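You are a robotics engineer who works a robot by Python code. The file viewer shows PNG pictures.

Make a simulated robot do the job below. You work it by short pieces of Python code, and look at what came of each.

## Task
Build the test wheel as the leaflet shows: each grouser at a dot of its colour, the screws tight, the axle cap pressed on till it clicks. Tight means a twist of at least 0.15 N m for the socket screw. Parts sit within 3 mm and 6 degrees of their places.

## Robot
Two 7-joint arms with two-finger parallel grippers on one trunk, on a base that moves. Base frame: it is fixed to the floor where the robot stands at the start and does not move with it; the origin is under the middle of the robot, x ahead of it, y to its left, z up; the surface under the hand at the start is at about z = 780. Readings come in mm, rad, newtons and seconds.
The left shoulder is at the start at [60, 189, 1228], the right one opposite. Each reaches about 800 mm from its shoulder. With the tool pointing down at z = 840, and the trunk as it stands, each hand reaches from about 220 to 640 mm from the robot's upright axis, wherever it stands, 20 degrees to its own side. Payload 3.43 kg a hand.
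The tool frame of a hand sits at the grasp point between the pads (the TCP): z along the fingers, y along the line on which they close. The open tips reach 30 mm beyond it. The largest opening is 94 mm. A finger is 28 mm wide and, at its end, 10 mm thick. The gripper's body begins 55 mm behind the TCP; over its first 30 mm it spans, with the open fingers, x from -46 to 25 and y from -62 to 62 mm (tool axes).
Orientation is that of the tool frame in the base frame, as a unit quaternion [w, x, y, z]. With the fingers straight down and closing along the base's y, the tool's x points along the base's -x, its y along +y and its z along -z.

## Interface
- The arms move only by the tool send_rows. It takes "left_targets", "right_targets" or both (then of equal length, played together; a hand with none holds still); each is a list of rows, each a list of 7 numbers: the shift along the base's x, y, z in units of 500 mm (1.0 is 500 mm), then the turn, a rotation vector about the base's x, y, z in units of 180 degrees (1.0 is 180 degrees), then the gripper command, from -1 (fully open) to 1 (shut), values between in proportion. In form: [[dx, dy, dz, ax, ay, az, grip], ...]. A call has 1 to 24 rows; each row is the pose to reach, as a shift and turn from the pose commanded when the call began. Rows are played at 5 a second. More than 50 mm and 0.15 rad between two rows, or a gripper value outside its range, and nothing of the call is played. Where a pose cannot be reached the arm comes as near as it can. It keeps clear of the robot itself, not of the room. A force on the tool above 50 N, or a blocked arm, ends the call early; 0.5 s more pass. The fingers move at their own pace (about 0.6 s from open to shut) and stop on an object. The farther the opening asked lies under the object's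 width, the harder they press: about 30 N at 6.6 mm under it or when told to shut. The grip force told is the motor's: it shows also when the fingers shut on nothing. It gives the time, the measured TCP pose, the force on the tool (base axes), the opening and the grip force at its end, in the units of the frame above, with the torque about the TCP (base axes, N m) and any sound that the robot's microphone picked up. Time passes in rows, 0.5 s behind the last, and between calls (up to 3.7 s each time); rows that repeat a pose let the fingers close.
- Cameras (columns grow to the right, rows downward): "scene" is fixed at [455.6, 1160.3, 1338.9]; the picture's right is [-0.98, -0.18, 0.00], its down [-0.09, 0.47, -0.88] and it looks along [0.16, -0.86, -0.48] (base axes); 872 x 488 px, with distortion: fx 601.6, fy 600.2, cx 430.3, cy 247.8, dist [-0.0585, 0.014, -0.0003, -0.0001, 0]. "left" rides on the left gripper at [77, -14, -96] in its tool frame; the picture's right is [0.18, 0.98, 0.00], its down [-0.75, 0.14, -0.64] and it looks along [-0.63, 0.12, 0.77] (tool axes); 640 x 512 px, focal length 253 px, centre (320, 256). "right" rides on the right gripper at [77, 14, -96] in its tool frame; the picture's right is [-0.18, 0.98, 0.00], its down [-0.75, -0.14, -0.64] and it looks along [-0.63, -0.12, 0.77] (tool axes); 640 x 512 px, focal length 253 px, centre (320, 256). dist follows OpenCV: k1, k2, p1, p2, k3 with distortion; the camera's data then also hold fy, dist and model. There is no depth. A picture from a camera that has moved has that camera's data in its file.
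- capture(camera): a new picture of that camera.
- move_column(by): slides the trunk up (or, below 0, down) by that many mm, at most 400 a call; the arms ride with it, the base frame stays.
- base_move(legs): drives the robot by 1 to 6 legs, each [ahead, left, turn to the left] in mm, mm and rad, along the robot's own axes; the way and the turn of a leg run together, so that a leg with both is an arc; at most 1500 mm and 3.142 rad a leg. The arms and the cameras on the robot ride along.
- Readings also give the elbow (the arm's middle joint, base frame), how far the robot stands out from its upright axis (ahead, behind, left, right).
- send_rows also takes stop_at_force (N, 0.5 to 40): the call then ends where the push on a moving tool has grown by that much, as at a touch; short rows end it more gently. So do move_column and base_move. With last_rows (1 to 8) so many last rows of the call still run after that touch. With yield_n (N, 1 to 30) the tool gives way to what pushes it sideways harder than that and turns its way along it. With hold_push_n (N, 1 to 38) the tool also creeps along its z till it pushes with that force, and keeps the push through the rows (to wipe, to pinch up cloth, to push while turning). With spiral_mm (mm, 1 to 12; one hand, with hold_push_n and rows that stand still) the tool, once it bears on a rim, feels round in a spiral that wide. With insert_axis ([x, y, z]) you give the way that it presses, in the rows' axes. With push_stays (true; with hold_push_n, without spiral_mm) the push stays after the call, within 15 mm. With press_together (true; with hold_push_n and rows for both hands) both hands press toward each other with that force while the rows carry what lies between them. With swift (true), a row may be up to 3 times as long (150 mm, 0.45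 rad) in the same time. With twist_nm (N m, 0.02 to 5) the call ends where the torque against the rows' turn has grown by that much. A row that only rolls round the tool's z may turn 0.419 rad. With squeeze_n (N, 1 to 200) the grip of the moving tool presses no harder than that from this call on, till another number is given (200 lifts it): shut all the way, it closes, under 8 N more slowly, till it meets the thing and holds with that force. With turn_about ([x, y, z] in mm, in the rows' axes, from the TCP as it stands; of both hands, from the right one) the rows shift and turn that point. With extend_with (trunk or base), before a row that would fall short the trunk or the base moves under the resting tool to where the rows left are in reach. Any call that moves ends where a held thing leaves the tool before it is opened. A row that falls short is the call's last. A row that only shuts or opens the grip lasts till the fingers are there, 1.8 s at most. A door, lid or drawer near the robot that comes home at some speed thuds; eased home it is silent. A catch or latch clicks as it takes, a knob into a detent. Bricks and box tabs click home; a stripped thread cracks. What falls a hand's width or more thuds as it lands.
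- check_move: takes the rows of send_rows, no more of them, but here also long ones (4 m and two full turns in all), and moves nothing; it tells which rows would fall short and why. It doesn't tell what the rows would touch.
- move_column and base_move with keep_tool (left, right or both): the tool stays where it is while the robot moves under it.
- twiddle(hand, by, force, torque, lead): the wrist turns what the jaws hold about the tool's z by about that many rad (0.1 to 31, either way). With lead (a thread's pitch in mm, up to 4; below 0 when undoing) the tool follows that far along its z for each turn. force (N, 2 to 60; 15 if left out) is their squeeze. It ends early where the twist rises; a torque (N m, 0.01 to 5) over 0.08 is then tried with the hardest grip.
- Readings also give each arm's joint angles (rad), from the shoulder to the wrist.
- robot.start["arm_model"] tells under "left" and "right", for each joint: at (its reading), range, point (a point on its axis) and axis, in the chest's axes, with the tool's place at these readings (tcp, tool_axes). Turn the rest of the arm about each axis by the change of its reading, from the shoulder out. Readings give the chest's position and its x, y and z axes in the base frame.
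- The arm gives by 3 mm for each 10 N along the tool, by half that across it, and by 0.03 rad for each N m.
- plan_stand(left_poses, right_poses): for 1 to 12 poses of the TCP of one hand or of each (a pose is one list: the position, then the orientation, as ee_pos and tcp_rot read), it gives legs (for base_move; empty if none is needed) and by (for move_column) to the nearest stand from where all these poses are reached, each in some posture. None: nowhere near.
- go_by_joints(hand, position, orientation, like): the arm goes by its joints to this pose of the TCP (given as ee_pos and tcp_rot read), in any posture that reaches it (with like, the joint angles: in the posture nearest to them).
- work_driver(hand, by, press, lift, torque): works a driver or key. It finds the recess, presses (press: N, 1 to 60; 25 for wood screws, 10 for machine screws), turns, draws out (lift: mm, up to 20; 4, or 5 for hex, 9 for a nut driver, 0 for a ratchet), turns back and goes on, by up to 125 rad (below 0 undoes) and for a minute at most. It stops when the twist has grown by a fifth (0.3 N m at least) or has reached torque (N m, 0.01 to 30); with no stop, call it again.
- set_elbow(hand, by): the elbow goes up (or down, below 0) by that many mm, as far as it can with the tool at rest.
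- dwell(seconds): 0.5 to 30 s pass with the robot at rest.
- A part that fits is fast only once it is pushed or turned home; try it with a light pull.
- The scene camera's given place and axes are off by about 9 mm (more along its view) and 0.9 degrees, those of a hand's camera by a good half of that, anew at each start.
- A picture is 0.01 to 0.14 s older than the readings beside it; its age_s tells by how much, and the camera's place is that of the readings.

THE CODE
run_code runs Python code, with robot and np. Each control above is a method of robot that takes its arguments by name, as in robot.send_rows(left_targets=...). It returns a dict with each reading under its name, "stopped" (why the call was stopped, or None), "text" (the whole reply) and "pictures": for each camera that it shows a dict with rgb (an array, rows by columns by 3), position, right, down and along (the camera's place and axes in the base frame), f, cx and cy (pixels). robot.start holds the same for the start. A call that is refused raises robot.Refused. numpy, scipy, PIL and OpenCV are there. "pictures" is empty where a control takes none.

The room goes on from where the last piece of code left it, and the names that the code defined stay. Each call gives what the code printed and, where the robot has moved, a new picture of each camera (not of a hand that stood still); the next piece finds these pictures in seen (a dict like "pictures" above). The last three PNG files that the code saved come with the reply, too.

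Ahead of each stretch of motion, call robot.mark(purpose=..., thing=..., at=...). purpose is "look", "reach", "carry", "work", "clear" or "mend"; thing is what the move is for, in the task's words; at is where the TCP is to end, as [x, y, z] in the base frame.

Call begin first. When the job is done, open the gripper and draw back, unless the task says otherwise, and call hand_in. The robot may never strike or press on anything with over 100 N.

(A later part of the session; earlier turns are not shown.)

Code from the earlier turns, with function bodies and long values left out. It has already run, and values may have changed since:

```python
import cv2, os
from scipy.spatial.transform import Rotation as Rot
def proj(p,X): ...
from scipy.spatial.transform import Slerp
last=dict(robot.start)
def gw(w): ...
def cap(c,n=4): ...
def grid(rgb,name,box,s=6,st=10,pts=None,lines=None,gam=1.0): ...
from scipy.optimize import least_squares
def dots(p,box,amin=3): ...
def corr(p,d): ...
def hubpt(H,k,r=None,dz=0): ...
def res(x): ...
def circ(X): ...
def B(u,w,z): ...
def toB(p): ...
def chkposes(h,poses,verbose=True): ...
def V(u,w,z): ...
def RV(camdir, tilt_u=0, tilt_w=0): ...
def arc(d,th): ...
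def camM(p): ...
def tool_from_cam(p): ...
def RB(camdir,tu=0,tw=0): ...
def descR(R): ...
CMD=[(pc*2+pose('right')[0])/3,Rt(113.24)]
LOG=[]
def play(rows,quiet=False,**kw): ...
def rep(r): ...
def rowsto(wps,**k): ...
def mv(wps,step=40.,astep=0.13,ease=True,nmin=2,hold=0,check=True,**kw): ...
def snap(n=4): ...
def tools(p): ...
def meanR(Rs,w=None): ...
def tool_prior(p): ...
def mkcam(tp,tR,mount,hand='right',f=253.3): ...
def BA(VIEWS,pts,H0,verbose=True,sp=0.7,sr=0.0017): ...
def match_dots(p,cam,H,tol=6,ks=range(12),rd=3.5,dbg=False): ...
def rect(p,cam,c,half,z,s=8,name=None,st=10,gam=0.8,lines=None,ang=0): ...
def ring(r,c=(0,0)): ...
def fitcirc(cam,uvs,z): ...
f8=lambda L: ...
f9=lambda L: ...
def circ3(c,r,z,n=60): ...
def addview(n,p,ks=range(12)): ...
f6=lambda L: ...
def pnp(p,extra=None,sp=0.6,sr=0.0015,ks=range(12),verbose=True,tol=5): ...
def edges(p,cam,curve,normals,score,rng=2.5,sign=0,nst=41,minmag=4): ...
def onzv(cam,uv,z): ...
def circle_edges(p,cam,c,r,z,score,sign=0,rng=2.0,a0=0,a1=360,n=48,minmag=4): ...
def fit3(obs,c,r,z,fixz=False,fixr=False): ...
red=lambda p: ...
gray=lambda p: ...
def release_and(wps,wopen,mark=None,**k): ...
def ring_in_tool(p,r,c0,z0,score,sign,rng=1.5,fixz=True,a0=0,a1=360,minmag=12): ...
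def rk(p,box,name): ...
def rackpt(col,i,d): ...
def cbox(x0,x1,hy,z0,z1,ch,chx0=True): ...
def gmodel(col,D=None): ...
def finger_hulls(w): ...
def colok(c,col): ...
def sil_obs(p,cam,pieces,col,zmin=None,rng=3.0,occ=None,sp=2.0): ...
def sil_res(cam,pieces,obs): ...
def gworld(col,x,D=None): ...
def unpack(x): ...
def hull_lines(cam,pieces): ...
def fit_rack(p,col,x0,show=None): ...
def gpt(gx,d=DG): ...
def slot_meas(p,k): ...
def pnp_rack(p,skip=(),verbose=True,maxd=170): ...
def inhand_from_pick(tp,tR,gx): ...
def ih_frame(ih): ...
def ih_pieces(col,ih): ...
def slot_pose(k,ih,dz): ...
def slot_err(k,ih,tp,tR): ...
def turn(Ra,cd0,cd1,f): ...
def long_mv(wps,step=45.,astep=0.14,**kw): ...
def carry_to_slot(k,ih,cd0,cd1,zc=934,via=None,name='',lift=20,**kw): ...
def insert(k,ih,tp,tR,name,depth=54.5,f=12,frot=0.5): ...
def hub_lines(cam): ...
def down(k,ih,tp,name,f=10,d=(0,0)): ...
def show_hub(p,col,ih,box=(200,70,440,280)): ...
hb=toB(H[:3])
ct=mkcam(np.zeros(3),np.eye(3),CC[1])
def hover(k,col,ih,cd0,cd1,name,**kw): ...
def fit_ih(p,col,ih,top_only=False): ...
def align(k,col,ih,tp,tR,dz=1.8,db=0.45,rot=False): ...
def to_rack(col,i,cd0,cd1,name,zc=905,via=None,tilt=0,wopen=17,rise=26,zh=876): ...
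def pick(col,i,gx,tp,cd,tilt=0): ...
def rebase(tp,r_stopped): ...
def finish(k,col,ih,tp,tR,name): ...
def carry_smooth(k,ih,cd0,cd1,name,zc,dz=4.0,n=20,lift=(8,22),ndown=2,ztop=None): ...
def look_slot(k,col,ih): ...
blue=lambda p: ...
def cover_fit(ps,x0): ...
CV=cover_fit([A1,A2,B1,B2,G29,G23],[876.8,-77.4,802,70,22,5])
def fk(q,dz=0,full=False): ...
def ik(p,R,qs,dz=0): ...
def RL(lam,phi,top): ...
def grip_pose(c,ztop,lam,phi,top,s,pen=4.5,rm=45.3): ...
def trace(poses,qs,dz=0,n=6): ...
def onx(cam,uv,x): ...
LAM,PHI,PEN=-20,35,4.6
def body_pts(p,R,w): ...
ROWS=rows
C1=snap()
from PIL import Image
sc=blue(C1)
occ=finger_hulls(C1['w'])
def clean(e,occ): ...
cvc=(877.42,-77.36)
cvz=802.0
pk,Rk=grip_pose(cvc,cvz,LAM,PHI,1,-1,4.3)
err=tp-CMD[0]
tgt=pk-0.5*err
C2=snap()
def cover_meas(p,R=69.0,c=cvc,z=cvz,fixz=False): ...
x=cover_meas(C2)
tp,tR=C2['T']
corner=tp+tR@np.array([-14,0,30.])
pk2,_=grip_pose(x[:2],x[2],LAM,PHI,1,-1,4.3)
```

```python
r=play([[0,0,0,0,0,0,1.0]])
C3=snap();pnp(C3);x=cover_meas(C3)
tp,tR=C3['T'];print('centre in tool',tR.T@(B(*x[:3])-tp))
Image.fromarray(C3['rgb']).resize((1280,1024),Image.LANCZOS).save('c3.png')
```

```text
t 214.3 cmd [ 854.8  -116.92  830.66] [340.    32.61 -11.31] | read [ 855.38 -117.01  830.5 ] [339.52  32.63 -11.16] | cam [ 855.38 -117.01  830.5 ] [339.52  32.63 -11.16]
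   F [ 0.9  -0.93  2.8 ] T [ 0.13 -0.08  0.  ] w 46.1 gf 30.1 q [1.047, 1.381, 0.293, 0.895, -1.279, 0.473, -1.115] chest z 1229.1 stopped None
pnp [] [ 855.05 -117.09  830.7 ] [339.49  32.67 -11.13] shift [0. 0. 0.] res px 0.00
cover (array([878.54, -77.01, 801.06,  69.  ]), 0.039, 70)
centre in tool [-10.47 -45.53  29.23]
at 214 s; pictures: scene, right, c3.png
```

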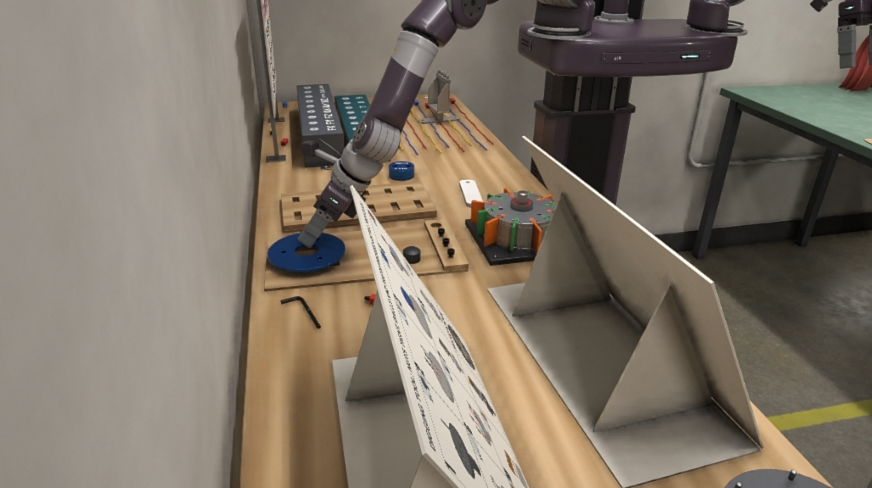

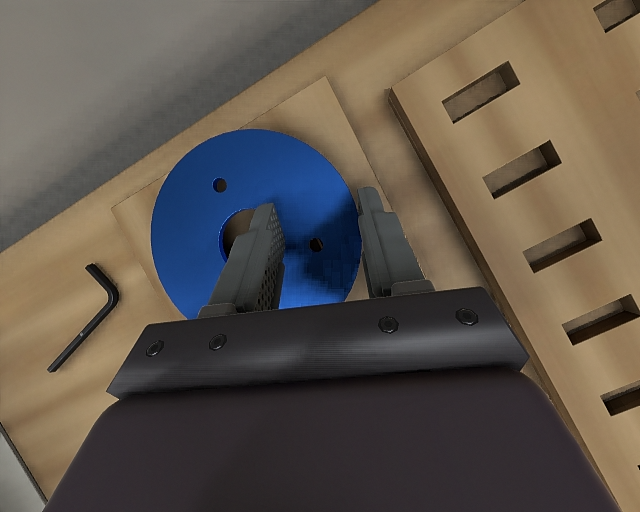

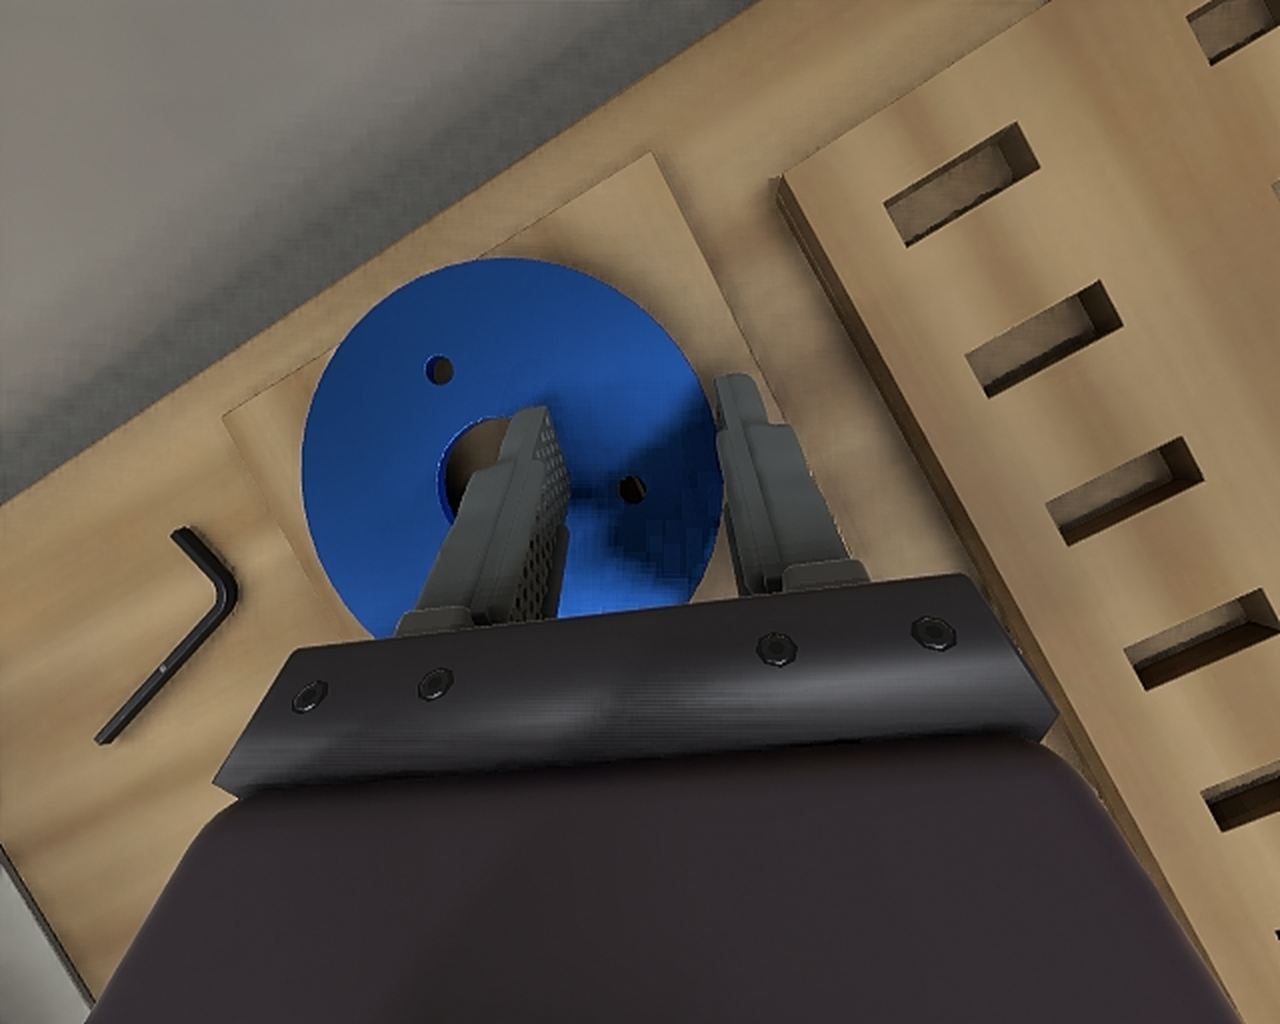

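```python
robot.mark(purpose="carry",thing="blue cover",at=[float(x) for x in grip_pose(hb[:2],hb[2]+13.5,LAM,PHI,1,-1,4.3)[0]])
r=mv([(CMD[0]+[0,0,8],CMD[1],1.0)],step=3,hold=1)
C4=snap();pnp(C4);x=cover_meas(C4,c=(878,-77),z=809)
tp,tR=C4['T'];print('centre in tool',tR.T@(B(*x[:3])-tp))
Image.fromarray(C4['rgb']).resize((1280,1024),Image.LANCZOS).save('c4.png')
S4=cap('scene');grid(S4['rgb'],'s4.png',(250,190,370,300),s=8)
```

```text
t 215.9 cmd [ 854.8  -116.92  838.66] [340.    32.61 -11.31] | read [ 854.23 -118.91  837.3 ] [339.56  32.56 -11.26] | cam [ 854.23 -118.91  837.3 ] [339.56  32.56 -11.26]
   F [0.15 0.59 0.5 ] T [ 0.01 -0.02  0.  ] w 0.0 gf 22.4 q [1.047, 1.356, 0.298, 0.918, -1.274, 0.475, -1.122] chest z 1229.1 stopped stopped in row 6 (right hand): the held thing left the tool; the commanded pose is now the measured one
  >> stopped in row 6 (right hand): the held thing left the tool; the commanded pose is now the measured one
pnp [] [ 853.95 -118.07  837.32] [339.6   32.5  -11.31] shift [0. 0. 0.] res px 0.00
cover (array([878.21, -75.05, 801.44,  69.  ]), 0.03, 29)
centre in tool [-14.17 -48.66  34.03]
at 216 s; pictures: scene, right, c4.png, s4.png
```

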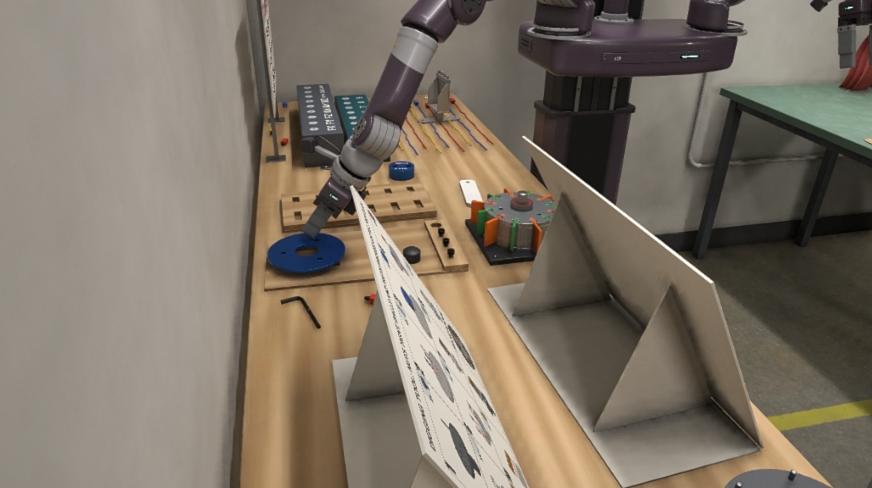

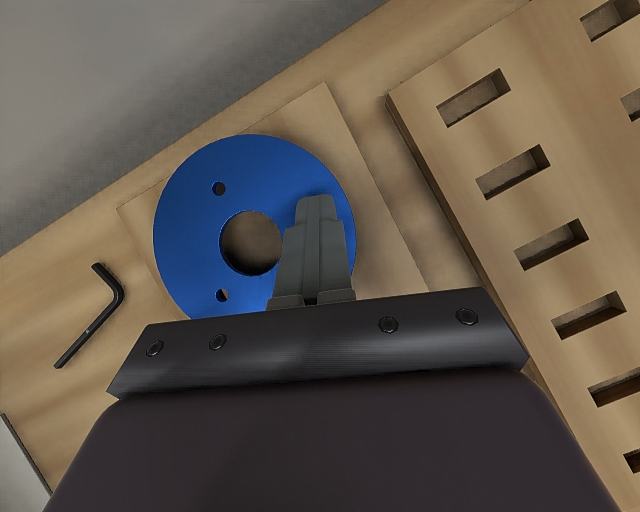

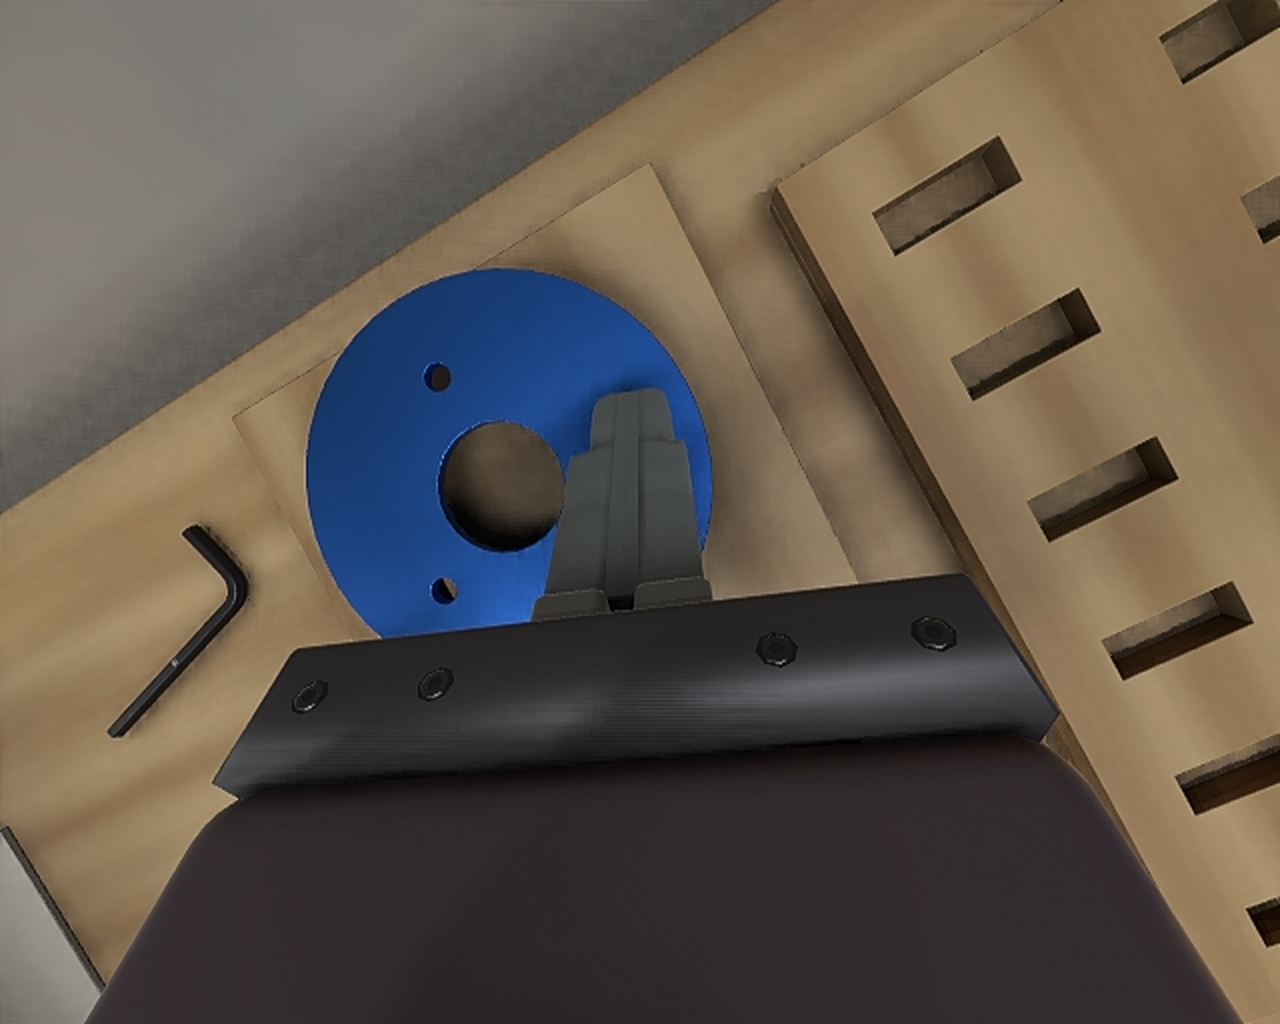

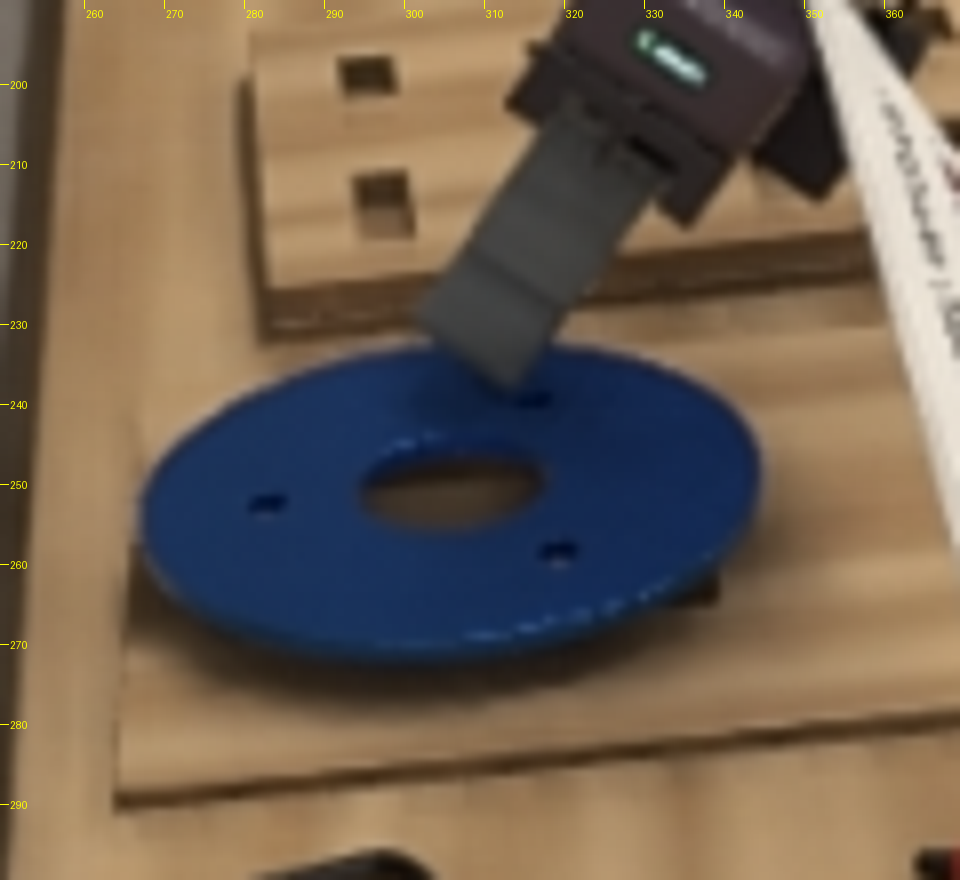

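```python
CMD[0]=C4['T'][0].copy();CMD[1]=C4['T'][1].copy()
x=cover_meas(C4,c=(878,-75.5),z=801.5)
sc=blue(C4);occ=finger_hulls(0)
cb=toB(C4['cam']['position'])
e=clean(circle_edges(C4,C4['cam'],x[:2],21.6,x[2],sc,1,rng=2,a0=170,a1=330,n=60,minmag=8),occ)
print('hole near edge',fit3([(C4['cam'],e)],x[:2],21.6,x[2],fixz=True), np.median(np.linalg.norm(onzv(C4['cam'],e[:,:2],x[2])[:,:2]-B(*x[:3])[:2],axis=1)))
rect(C4,C4['cam'],x[:2],50,x[2],s=11,name='c4r.png',lines=[ring(69),ring(21.6)]+[ring(4.5,(41*np.cos(np.radians(a)),41*np.sin(np.radians(a)))) for a in(0,120,240)])
def RV(naz,lean,side=1):
    "closing axis along azimuth naz; camera toward naz+90*side; tips lean toward the cover's centre by lean"
    a=np.radians(naz+180);return Rot.from_rotvec(np.radians(lean)*np.cross([0,0,-1.],B(np.cos(a),np.sin(a),0))).as_matrix()@RB(naz+90*side)
def gp2(c,ztop,naz,lean,pen=7,rm=42.7,side=1):
    R=RV(naz,lean,side);n=B(np.cos(np.radians(naz)),np.sin(np.radians(naz)),0)
    return B(c[0],c[1],ztop-pen)+rm*n-30*R[:,2],R
for naz in (204,215,225):
    for lean in (0,2,4,6):
        p_,R_=gp2(x[:2],x[2],naz,lean)
        rows=[list((p_-CMD[0])/500)+list(Rot.from_matrix(R_@CMD[1].T).as_rotvec()/np.pi)+[0.]]
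        print(naz,lean,toB(p_),robot.check_move(right_targets=rows)['text'][:260].replace('\n',' '))
```

```text
cover (array([878.17, -75.04, 801.5 ,  69.  ]), 0.035, 68)
hole near edge (array([878.15, -75.26, 801.5 ,  21.38]), 0.033, 19) 21.547949651254736
204 0 [839.16 -92.41 824.5 ] right hand would fall short: row 1 (row 1: joint 6 at its end (1 is at the shoulder); short by 4.0 mm and 0.087 rad; no clear posture reaches the last pose from here; it does with the base 0.0 mm ahead and -100.0 to the left; it does with the tool turned by [0
204 2 [838.21 -92.83 824.49] every row is in reach
204 4 [837.25 -93.26 824.43] every row is in reach
204 6 [836.3  -93.68 824.34] every row is in reach
215 0 [843.19 -99.53 824.5 ] right hand would fall short: row 1 (row 1: joint 6 at its end (1 is at the shoulder); short by 3.0 mm and 0.087 rad; no clear posture reaches the last pose from here; it does with the base 0.0 mm ahead and -100.0 to the left; it does with the tool turned by [0
215 2 [ 842.33 -100.13  824.49] every row is in reach
215 4 [ 841.48 -100.73  824.43] every row is in reach
215 6 [ 840.62 -101.33  824.34] every row is in reach
225 0 [ 847.98 -105.23  824.5 ] right hand would fall short: row 1 (row 1: joint 6 at its end (1 is at the shoulder); short by 3.0 mm and 0.087 rad; no clear posture reaches the last pose from here; it does with the base 0.0 mm ahead and -100.0 to the left; it does with the tool turned by [0
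225 2 [ 847.24 -105.97  824.49] every row is in reach
225 4 [ 846.5  -106.71  824.43] every row is in reach
225 6 [ 845.76 -107.45  824.34] every row is in reach
at 216 s; pictures: scene, c4r.png
```

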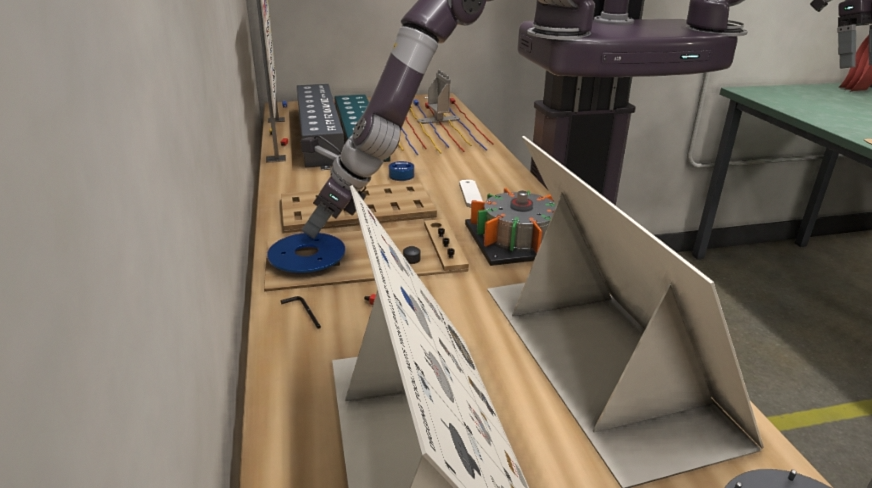

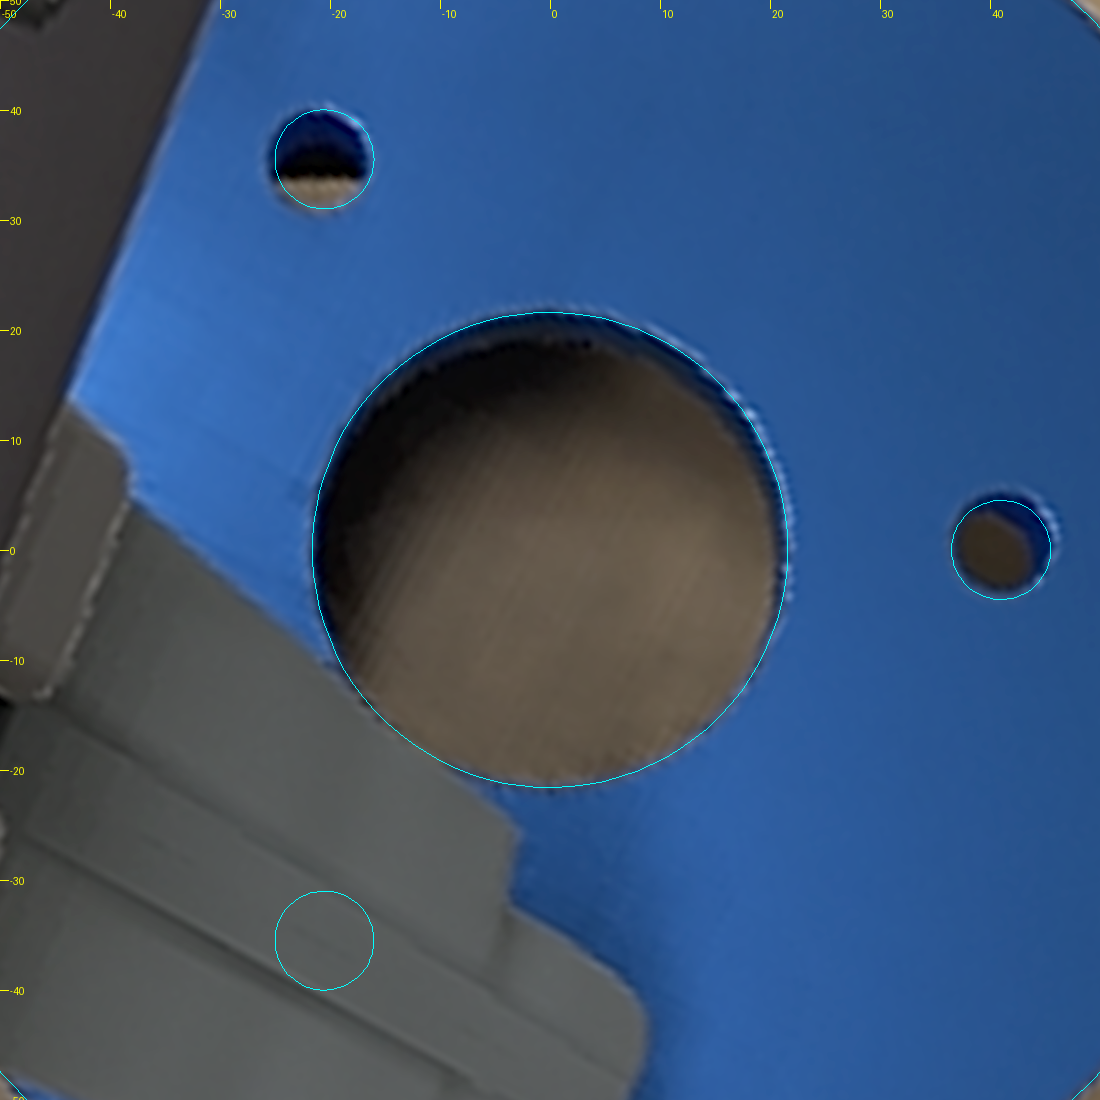

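```python
print([j['range'] for j in robot.start['arm_model']['right']['joints']] if 'joints' in robot.start['arm_model']['right'] else robot.start['arm_model']['right'])
cv2_=x.copy()
for rm in (42.7,50,56,60,64):
  for lean in (0,1,2,3,4):
    p_,R_=gp2(x[:2],x[2],204,lean,rm=rm)
    rows=[list((p_-CMD[0])/500)+list(Rot.from_matrix(R_@CMD[1].T).as_rotvec()/np.pi)+[0.]]
    print(rm,lean,toB(p_),robot.check_move(right_targets=rows)['text'][:130].replace('\n',' '))
print([(l[0],toB(l[1]).round()) for l in LOG if toB(l[1])[0]>780])
```

```text
{'at': [-0.41399, 0.14469, 0.28676, 2.07712, -0.00035, 0.63251, 0.41434], 'range': [[-2.25147, 2.25147], [-0.31416, 2.70526], [-0.45379, 1.65806], [0.03491, 2.56563], [-2.86234, 2.86234], [-2.00713, 0.95993], [-3.00197, 3.00197]], 'point': [[58.5, -189.6, -99.7], [58.4, -189.7, 0.3], [79.1, -180.6, 157.5], [168.6, -141.3, 287.3], [241.1, -109.4, 238.2], [340.9, -65.6, 90.0], [341.0, -65.5, 20.0]], 'axis': [[0.0013, 0.0007, -1.0], [-0.4023, 0.9155, 0.0001], [-0.4023, 0.9155, 0.0001], [-0.4023, 0.9155, 0.0001], [0.5426, 0.2385, -0.8054], [-0.4025, 0.9154, -0.0001], [0.0017, 0.0007, -1.0]], 'slides': [False, False, False, False, False, False, False], 'tcp': [341.2, -65.4, -115.0], 'tool_axes': [[-1.0, 0.0, -0.0017], [0.0, 1.0, 0.0007], [0.0017, 0.0007, -1.0]]}
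42.7 0 [839.16 -92.41 824.5 ] right hand would fall short: row 1 (row 1: joint 6 at its end (1 is at the shoulder); short by 4.0 mm and 0.087 rad; no clear post
42.7 1 [838.68 -92.62 824.5 ] every row is in reach
42.7 2 [838.21 -92.83 824.49] every row is in reach
42.7 3 [837.73 -93.04 824.46] every row is in reach
42.7 4 [837.25 -93.26 824.43] every row is in reach
50 0 [832.49 -95.38 824.5 ] every row is in reach
50 1 [832.01 -95.59 824.5 ] every row is in reach
50 2 [831.54 -95.8  824.49] every row is in reach
50 3 [831.06 -96.01 824.46] every row is in reach
50 4 [830.58 -96.23 824.43] every row is in reach
56 0 [827.01 -97.82 824.5 ] every row is in reach
56 1 [826.53 -98.03 824.5 ] every row is in reach
56 2 [826.06 -98.24 824.49] every row is in reach
56 3 [825.58 -98.45 824.46] every row is in reach
56 4 [825.1  -98.67 824.43] every row is in reach
60 0 [823.36 -99.44 824.5 ] every row is in reach
60 1 [822.88 -99.66 824.5 ] every row is in reach
60 2 [822.4  -99.87 824.49] every row is in reach
60 3 [ 821.92 -100.08  824.46] every row is in reach
60 4 [ 821.45 -100.29  824.43] every row is in reach
64 0 [ 819.7  -101.07  824.5 ] every row is in reach
64 1 [ 819.22 -101.28  824.5 ] every row is in reach
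64 2 [ 818.75 -101.5   824.49] every row is in reach
64 3 [ 818.27 -101.71  824.46] every row is in reach
64 4 [ 817.79 -101.92  824.43] every row is in reach
[(79.6, array([ 788., -248.,  876.])), (81.4, array([ 788., -248.,  848.])), (90.7, array([ 838., -246.,  876.])), (93.4, array([ 838., -247.,  848.])), (106.9, array([ 885., -245.,  876.])), (109.0, array([ 886., -245.,  848.])), (165.4, array([ 790., -333.,  876.])), (167.3, array([ 790., -333.,  848.])), (180.0, array([ 840., -332.,  876.])), (182.0, array([ 840., -332.,  848.])), (195.0, array([ 887., -331.,  876.])), (197.1, array([ 888., -331.,  848.])), (211.2, array([ 855., -117.,  848.])), (213.3, array([ 855., -117.,  831.])), (214.3, array([ 855., -117.,  831.])), (215.9, array([ 855., -117.,  839.]))]
at 216 s; pictures: scene
```

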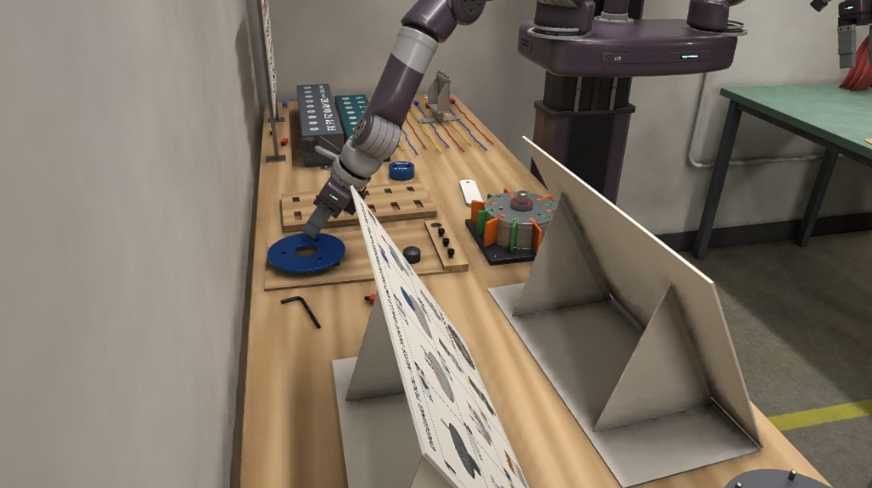

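```python
qs=np.array(last['right_joint angles']);print(qs,toB(fk(qs)[0]))
for rm in (42.7,48,52,56,60):
  for lean in (0,1,2):
    p_,R_=gp2(x[:2],x[2],204,lean,rm=rm)
    for dz in (0,12):
        q,e=trace([(p_+[0,0,dz],R_)],qs)[-1];print(rm,lean,dz,q.round(2),round(e,1),end=' || ')
    print()
for l in LOG:
    if toB(l[1])[0]>830: print(l[0],toB(l[1]),descR(l[2]),descR(l[4]))
p_,R_=gp2(x[:2],x[2],204,0,rm=54);print(body_pts(p_,R_,86).round())
```

```text
[ 1.05  1.36  0.3   0.92 -1.27  0.47 -1.12] [ 855.74 -119.01  837.24]
42.7 0 0 [ 1.15  1.81 -0.21  0.56 -0.    0.96 -1.57] 4.7 || 42.7 0 12 [ 1.15  1.77 -0.21  0.61 -0.    0.96 -1.57] 3.1 || 
42.7 1 0 [ 1.15  1.81 -0.2   0.55 -0.    0.96 -1.57] 1.6 || 42.7 1 12 [ 1.15  1.73 -0.12  0.56 -0.    0.96 -1.57] 0.2 || 
42.7 2 0 [ 1.15  1.7   0.03  0.41 -0.    0.96 -1.57] 0.1 || 42.7 2 12 [ 1.15  1.61  0.15  0.39 -0.    0.96 -1.57] 0.0 || 
48 0 0 [ 1.15  1.8  -0.2   0.58 -0.    0.96 -1.57] 1.5 || 48 0 12 [ 1.15  1.72 -0.13  0.59 -0.    0.96 -1.57] 0.2 || 
48 1 0 [ 1.15  1.69  0.04  0.44 -0.    0.96 -1.57] 0.0 || 48 1 12 [ 1.15  1.59  0.15  0.42 -0.    0.96 -1.57] 0.0 || 
48 2 0 [ 1.15  1.61  0.22  0.31 -0.    0.96 -1.57] 0.0 || 48 2 12 [ 1.15  1.54  0.29  0.31 -0.    0.96 -1.57] 0.0 || 
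52 0 0 [ 1.15  1.7  -0.02  0.5  -0.    0.96 -1.57] 0.1 || 52 0 12 [ 1.15  1.6   0.1   0.48 -0.    0.96 -1.57] 0.0 || 
52 1 0 [ 1.15  1.61  0.19  0.36 -0.    0.96 -1.57] 0.0 || 52 1 12 [ 1.15  1.54  0.26  0.36 -0.    0.96 -1.57] 0.0 || 
52 2 0 [ 1.15  1.57  0.32  0.26 -0.    0.96 -1.57] 0.0 || 52 2 12 [ 1.15  1.5   0.38  0.27 -0.    0.96 -1.57] 0.0 || 
56 0 0 [ 1.15  1.62  0.15  0.41 -0.    0.96 -1.57] 0.0 || 56 0 12 [ 1.15  1.54  0.23  0.41 -0.    0.96 -1.57] 0.0 || 
56 1 0 [ 1.15  1.56  0.29  0.31 -0.    0.96 -1.57] 0.0 || 56 1 12 [ 1.15  1.49  0.36  0.31 -0.    0.96 -1.57] 0.0 || 
56 2 0 [ 1.15  1.53  0.4   0.22 -0.    0.96 -1.57] 0.0 || 56 2 12 [ 1.15  1.46  0.46  0.23 -0.    0.96 -1.57] 0.0 || 
60 0 0 [ 1.15  1.56  0.26  0.35 -0.    0.96 -1.57] 0.0 || 60 0 12 [ 1.15  1.49  0.33  0.36 -0.    0.96 -1.57] 0.0 || 
60 1 0 [ 1.15  1.52  0.38  0.26 -0.    0.96 -1.57] 0.0 || 60 1 12 [ 1.15  1.46  0.44  0.27 -0.    0.96 -1.57] 0.0 || 
60 2 0 [ 1.15  1.49  0.47  0.2  -0.    0.95 -1.57] 0.0 || 60 2 12 [ 1.15  1.42  0.5   0.26 -0.    0.93 -1.57] 0.0 || 
90.7 [ 838.45 -246.28  876.  ] [91.3 -0.   0. ] [91.56 -0.16  0.44]
93.4 [ 838.5  -246.68  848.3 ] [91.3  0.  -0. ] [91.15  0.06 -0.1 ]
106.9 [ 885.43 -245.06  875.95] [91.3  2.  -0. ] [91.14  2.19 -0.18]
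109.0 [ 886.36 -244.91  848.26] [91.3  2.   0. ] [91.14  1.78 -0.18]
180.0 [ 840.38 -332.09  876.  ] [91.3  0.   0. ] [91.4   0.06 -0.09]
182.0 [ 840.49 -332.17  848.3 ] [91.3  0.   0. ] [91.4   0.22 -0.13]
195.0 [ 887.36 -330.87  875.95] [91.3  2.  -0. ] [91.15  1.94  0.2 ]
197.1 [ 888.46 -330.93  848.26] [91.3  2.   0. ] [91.24  2.42  0.11]
211.2 [ 855.06 -116.84  847.94] [340.    32.61 -11.31] [339.91  32.49 -11.4 ]
213.3 [ 854.8  -116.92  830.66] [340.    32.61 -11.31] [340.09  32.35 -11.43]
214.3 [ 854.8  -116.92  830.66] [340.    32.61 -11.31] [339.52  32.63 -11.16]
215.9 [ 854.8  -116.92  838.66] [340.    32.61 -11.31] [339.56  32.56 -11.26]
[[ 872.  -63.  795.]
 [ 775. -106.  795.]
 [ 883.  -88.  795.]
 [ 786. -131.  795.]
 [ 867.  -30.  880.]
 [ 867.  -30.  945.]
 [ 753.  -80.  880.]
 [ 753.  -80.  945.]
 [ 896.  -95.  880.]
 [ 896.  -95.  945.]
 [ 782. -145.  880.]
 [ 782. -145.  945.]
 [ 860. -143.  895.]
 [ 860. -143.  950.]
 [ 816. -163.  895.]
 [ 816. -163.  950.]
 [ 879. -186.  895.]
 [ 879. -186.  950.]
 [ 836. -206.  895.]
 [ 836. -206.  950.]
 [ 852.  -38. 1030.]
 [ 769.  -74. 1030.]
 [ 888. -120. 1030.]
 [ 806. -156. 1030.]]
at 216 s; pictures: none, as the robot has not moved
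```

```python
NAZ=204;RM=53
pk,Rk=gp2(x[:2],x[2],NAZ,1,pen=6.5,rm=RM)
ph=pk+[0,0,13]
def rowposes(rows):
    return [(CMD[0]+np.array(r_[:3])*500,Rot.from_rotvec(np.array(r_[3:6])*np.pi).as_matrix()@CMD[1],(1-r_[6])*47) for r_ in rows]
Rm=Slerp([0,1],Rot.from_matrix([CMD[1],Rk]))([0.4])[0].as_matrix()
wps=[(0.6*CMD[0]+0.4*ph+[0,0,9],Rm,gw(34)),(ph,Rk,gw(86))]
rows=rowsto(wps,step=30,astep=0.13)
print([round(body_pts(*a)[:4,2].min(),1) for a in rowposes(rows)])
robot.mark(purpose="mend",thing="blue cover",at=[float(v) for v in pk])
r=mv(wps,step=30)
C5=snap();pnp(C5);x5=cover_meas(C5,c=x[:2],z=x[2])
tp,tR=C5['T'];print('centre in tool',tR.T@(B(*x5[:3])-tp))
Image.fromarray(C5['rgb']).resize((1280,1024),Image.LANCZOS).save('c5.png')
```

```text
[np.float64(805.5), np.float64(807.3), np.float64(809.4), np.float64(811.7), np.float64(810.0), np.float64(808.4), np.float64(807.3), np.float64(806.9), np.float64(806.9), np.float64(807.1)]
t 218.3 cmd [829.27 -96.81 838.  ] [294.     0.91   0.41] | read [830.22 -95.8  836.3 ] [294.09   0.73   0.57] | cam [830.22 -95.8  836.3 ] [294.09   0.73   0.57]
   F [ 0.01 -0.98  0.1 ] T [-0.   -0.01  0.02] w 86.2 gf 0.0 q [1.154, 1.635, -0.077, 0.691, 0.002, 0.874, -1.574] chest z 1229.1 stopped None
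pnp [] [829.53 -96.42 837.42] [294.08   0.76   0.5 ] shift [0. 0. 0.] res px 0.00
cover (array([877.52, -75.12, 801.17,  69.  ]), 0.049, 103)
centre in tool [  0.23 -51.94  37.07]
at 218 s; pictures: scene, right, c5.png
```

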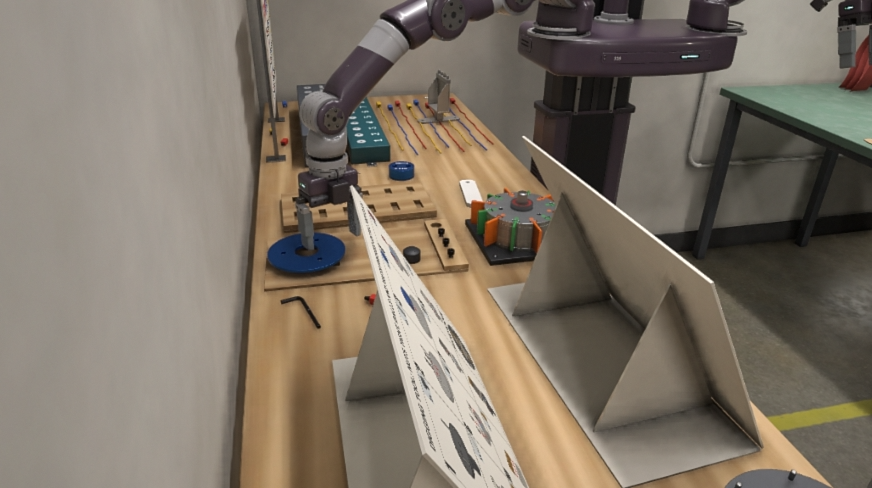

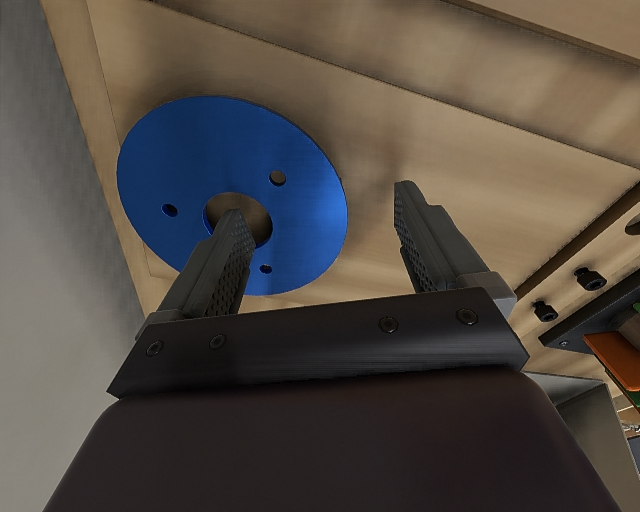

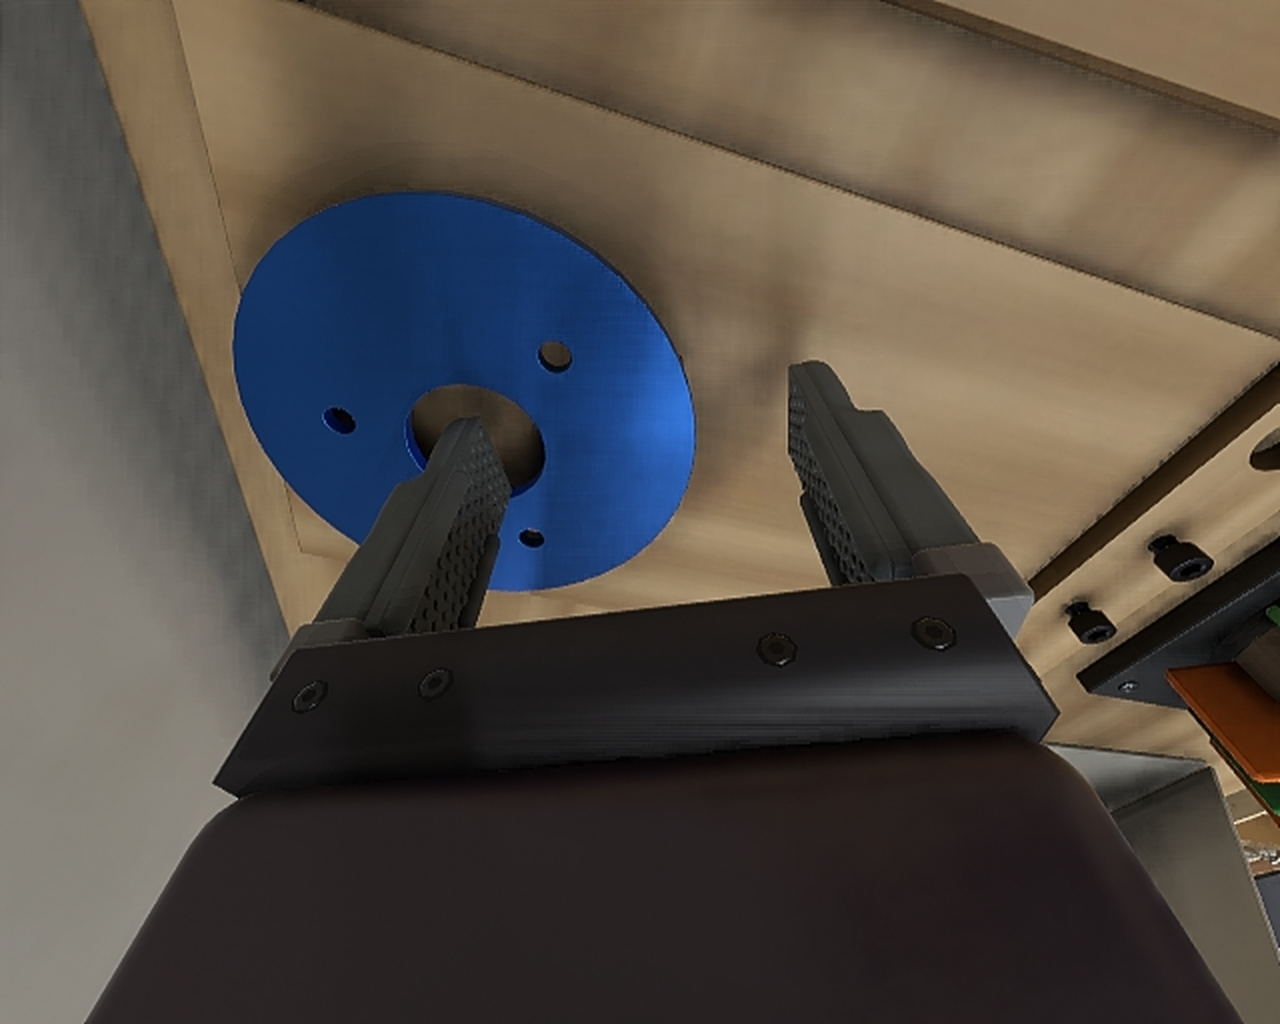

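```python
rows=rowsto([(CMD[0]+[0,0,-13.3],CMD[1],gw(86))],step=7)
rows+=[rows[-1][:6]+[gw(w_)] for w_ in (76,64,54,44)]+[rows[-1][:6]+[1.0]]
print(robot.check_move(right_targets=rows)['text'])
r=play(rows,stop_at_force=12)
C6=snap();pnp(C6);x6=cover_meas(C6,c=(868.5,-79),z=801.5)
tp,tR=C6['T'];print('centre in tool',tR.T@(B(*x6[:3])-tp))
Image.fromarray(C6['rgb']).resize((1280,1024),Image.LANCZOS).save('c6.png')
```

```text
every row is in reach
t 221.6 cmd [829.27 -96.81 824.7 ] [294.     0.91   0.41] | read [830.63 -96.63 823.8 ] [294.2    0.81   0.17] | cam [830.63 -96.63 823.8 ] [294.2    0.81   0.17]
   F [-0.77  0.23  2.3 ] T [-0.06  0.05 -0.03] w 50.4 gf 29.6 q [1.154, 1.696, -0.093, 0.628, -0.002, 0.892, -1.576] chest z 1229.1 stopped None
pnp [] [830.04 -96.44 824.55] [294.16   0.85   0.19] shift [0. 0. 0.] res px 0.00
cover (array([869.63, -77.97, 801.25,  69.  ]), 0.047, 85)
centre in tool [ -0.71 -43.34  23.95]
at 222 s; pictures: scene, right, c6.png
```

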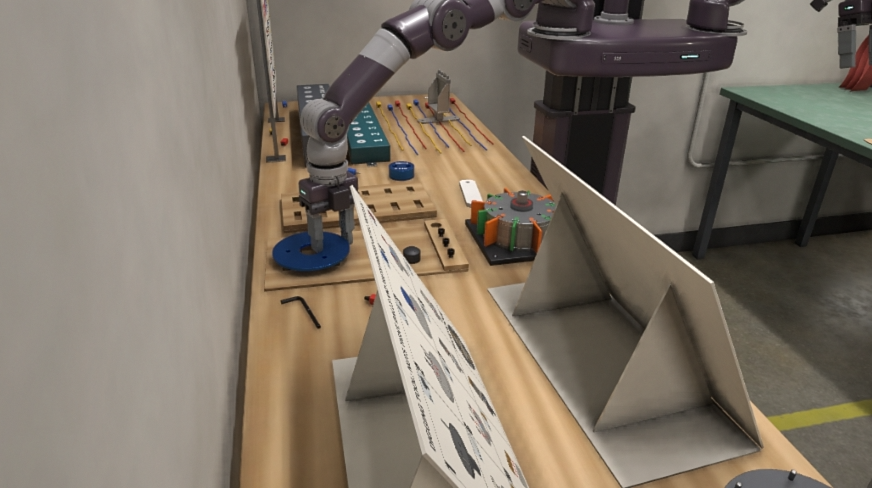

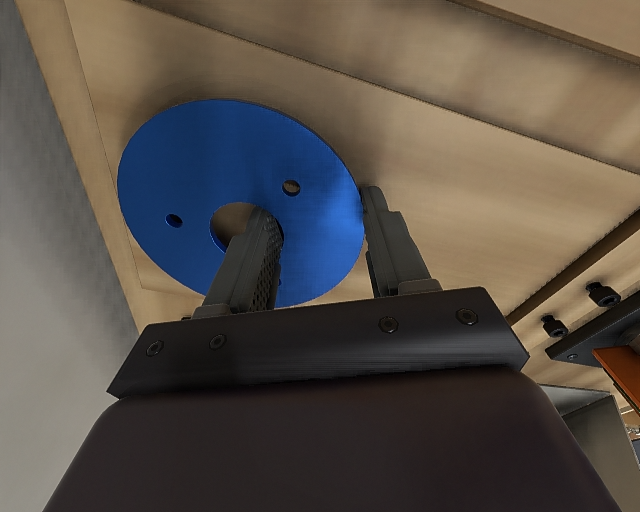

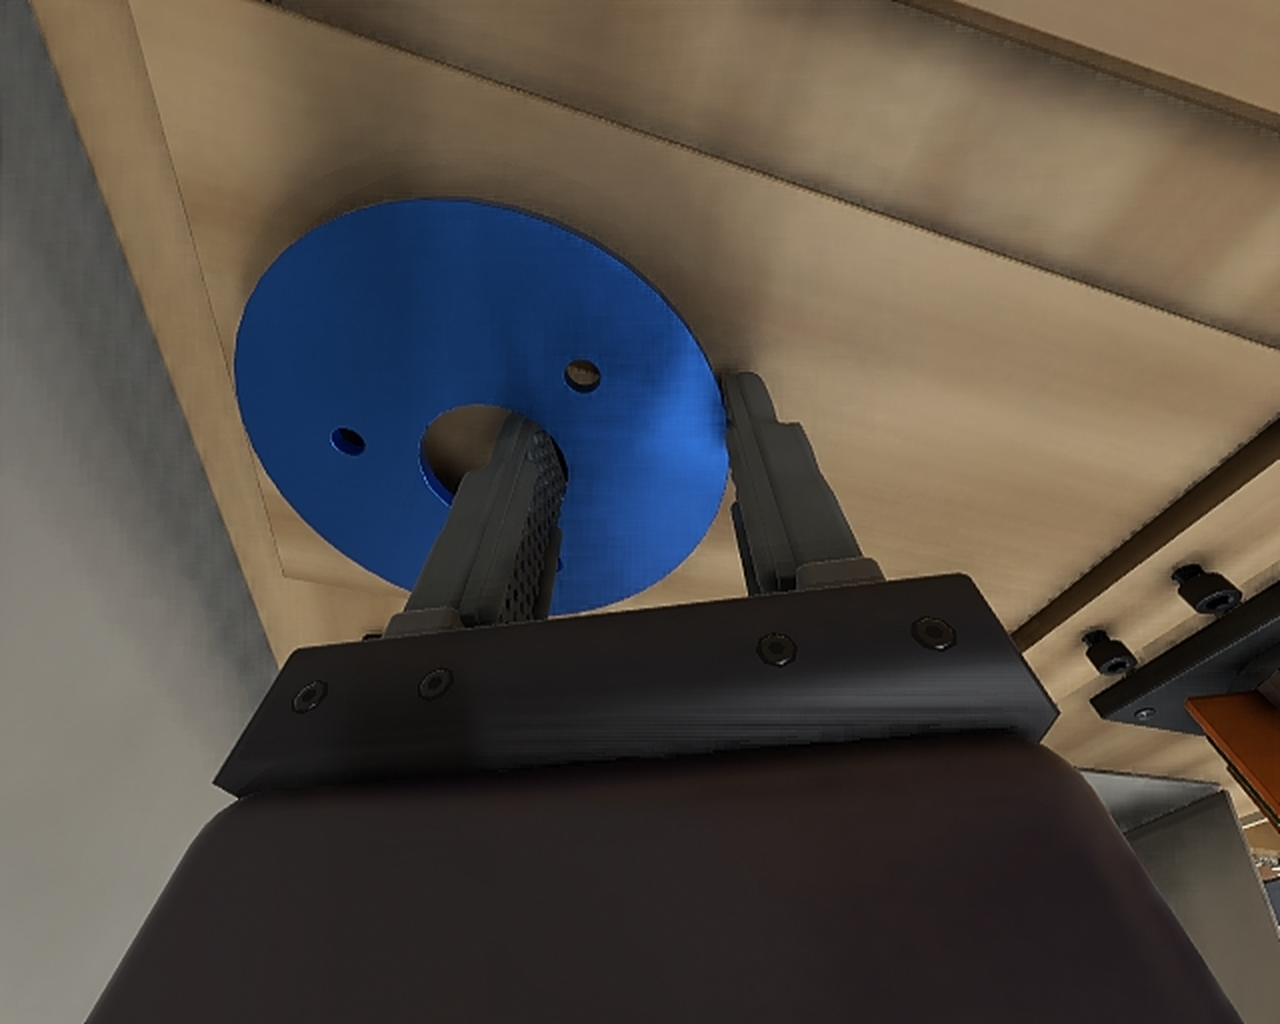

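```python
robot.mark(purpose="carry",thing="blue cover",at=[float(v) for v in gp2(hb[:2],hb[2]+15.5,NAZ,0,pen=6,rm=46)[0]])
r=mv([(CMD[0]+[0,0,7],CMD[1],1.0)],step=3,hold=2)
def cover_tool(p,x0=(0,-43.3,24,0,0),R=69.,t=5.,rh=21.55,verbose=True):
    "cover pose in the tool frame: centre of top face, tilt about x and y (deg)"
    x=np.array(x0,float);sc=blue(p);occ=finger_hulls(p['w'])
    for rg in (3,1.5):
        Rc=Rot.from_rotvec(np.radians([x[3],x[4],0])).as_matrix();cl=Rc.T@(ct['position']-x[:3]);ob=[]
        a=np.linspace(0,2*np.pi,120,endpoint=False);N=np.c_[np.cos(a),np.sin(a),0*a]
        for r_,sg in ((R,-1),(rh,1)):
            facing=(-sg)*((N@cl)-r_)>0 if sg<0 else (r_-(N@cl))>0
            for zz,m in ((t,facing),(0,~facing)):
                if m.sum()==0: continue
                e=clean(edges(p,ct,x[:3]+(r_*N[m]+[0,0,zz])@Rc.T,N[m]@Rc.T,sc,rg,sg,minmag=8),occ)
                if len(e): ob.append((r_,zz,e))
        def f(x):
            Rc=Rot.from_rotvec(np.radians([x[3],x[4],0])).as_matrix();cam=dict(ct)
            for k in('right','down','along'): cam[k]=Rc.T@ct[k]
            cam['position']=Rc.T@(ct['position']-x[:3])
            return np.concatenate([np.linalg.norm(onzv(cam,e[:,:2],zz)[:,:2],axis=1)-r_ for r_,zz,e in ob])
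        s=least_squares(f,x,loss='soft_l1',f_scale=.15);x=s.x
    if verbose: print('cover in tool',x,[(r_,zz,len(e)) for r_,zz,e in ob],round(float(np.median(np.abs(s.fun))),3))
    return x
C7=snap();pnp(C7)
cover_tool(C6);cover_tool(C7)
Image.fromarray(C7['rgb']).resize((1280,1024),Image.LANCZOS).save('c7.png')
S7=cap('scene');grid(S7['rgb'],'s7.png',(250,190,370,300),s=8)
```

```text
t 222.9 cmd [829.27 -96.81 831.7 ] [294.     0.91   0.41] | read [830.23 -97.55 831.9 ] [294.09   0.65   0.17] | cam [830.23 -97.55 831.9 ] [294.09   0.65   0.17]
   F [ 0.83 -0.36 -1.7 ] T [-0.04  0.05  0.  ] w 50.4 gf 29.5 q [1.154, 1.663, -0.082, 0.661, -0.002, 0.885, -1.574] chest z 1229.1 stopped None
pnp [] [829.61 -97.27 831.91] [294.11   0.63   0.17] shift [0. 0. 0.] res px 0.00
cover in tool [ -1.07 -43.97  23.97  -1.38   0.01] [(69.0, 5.0, 28), (69.0, 0, 58), (21.55, 5.0, 19), (21.55, 0, 22)] 0.141
cover in tool [ -1.07 -43.95  23.97  -1.36   0.03] [(69.0, 5.0, 28), (69.0, 0, 58), (21.55, 5.0, 21), (21.55, 0, 22)] 0.169
at 223 s; pictures: scene, right, c7.png, s7.png
```

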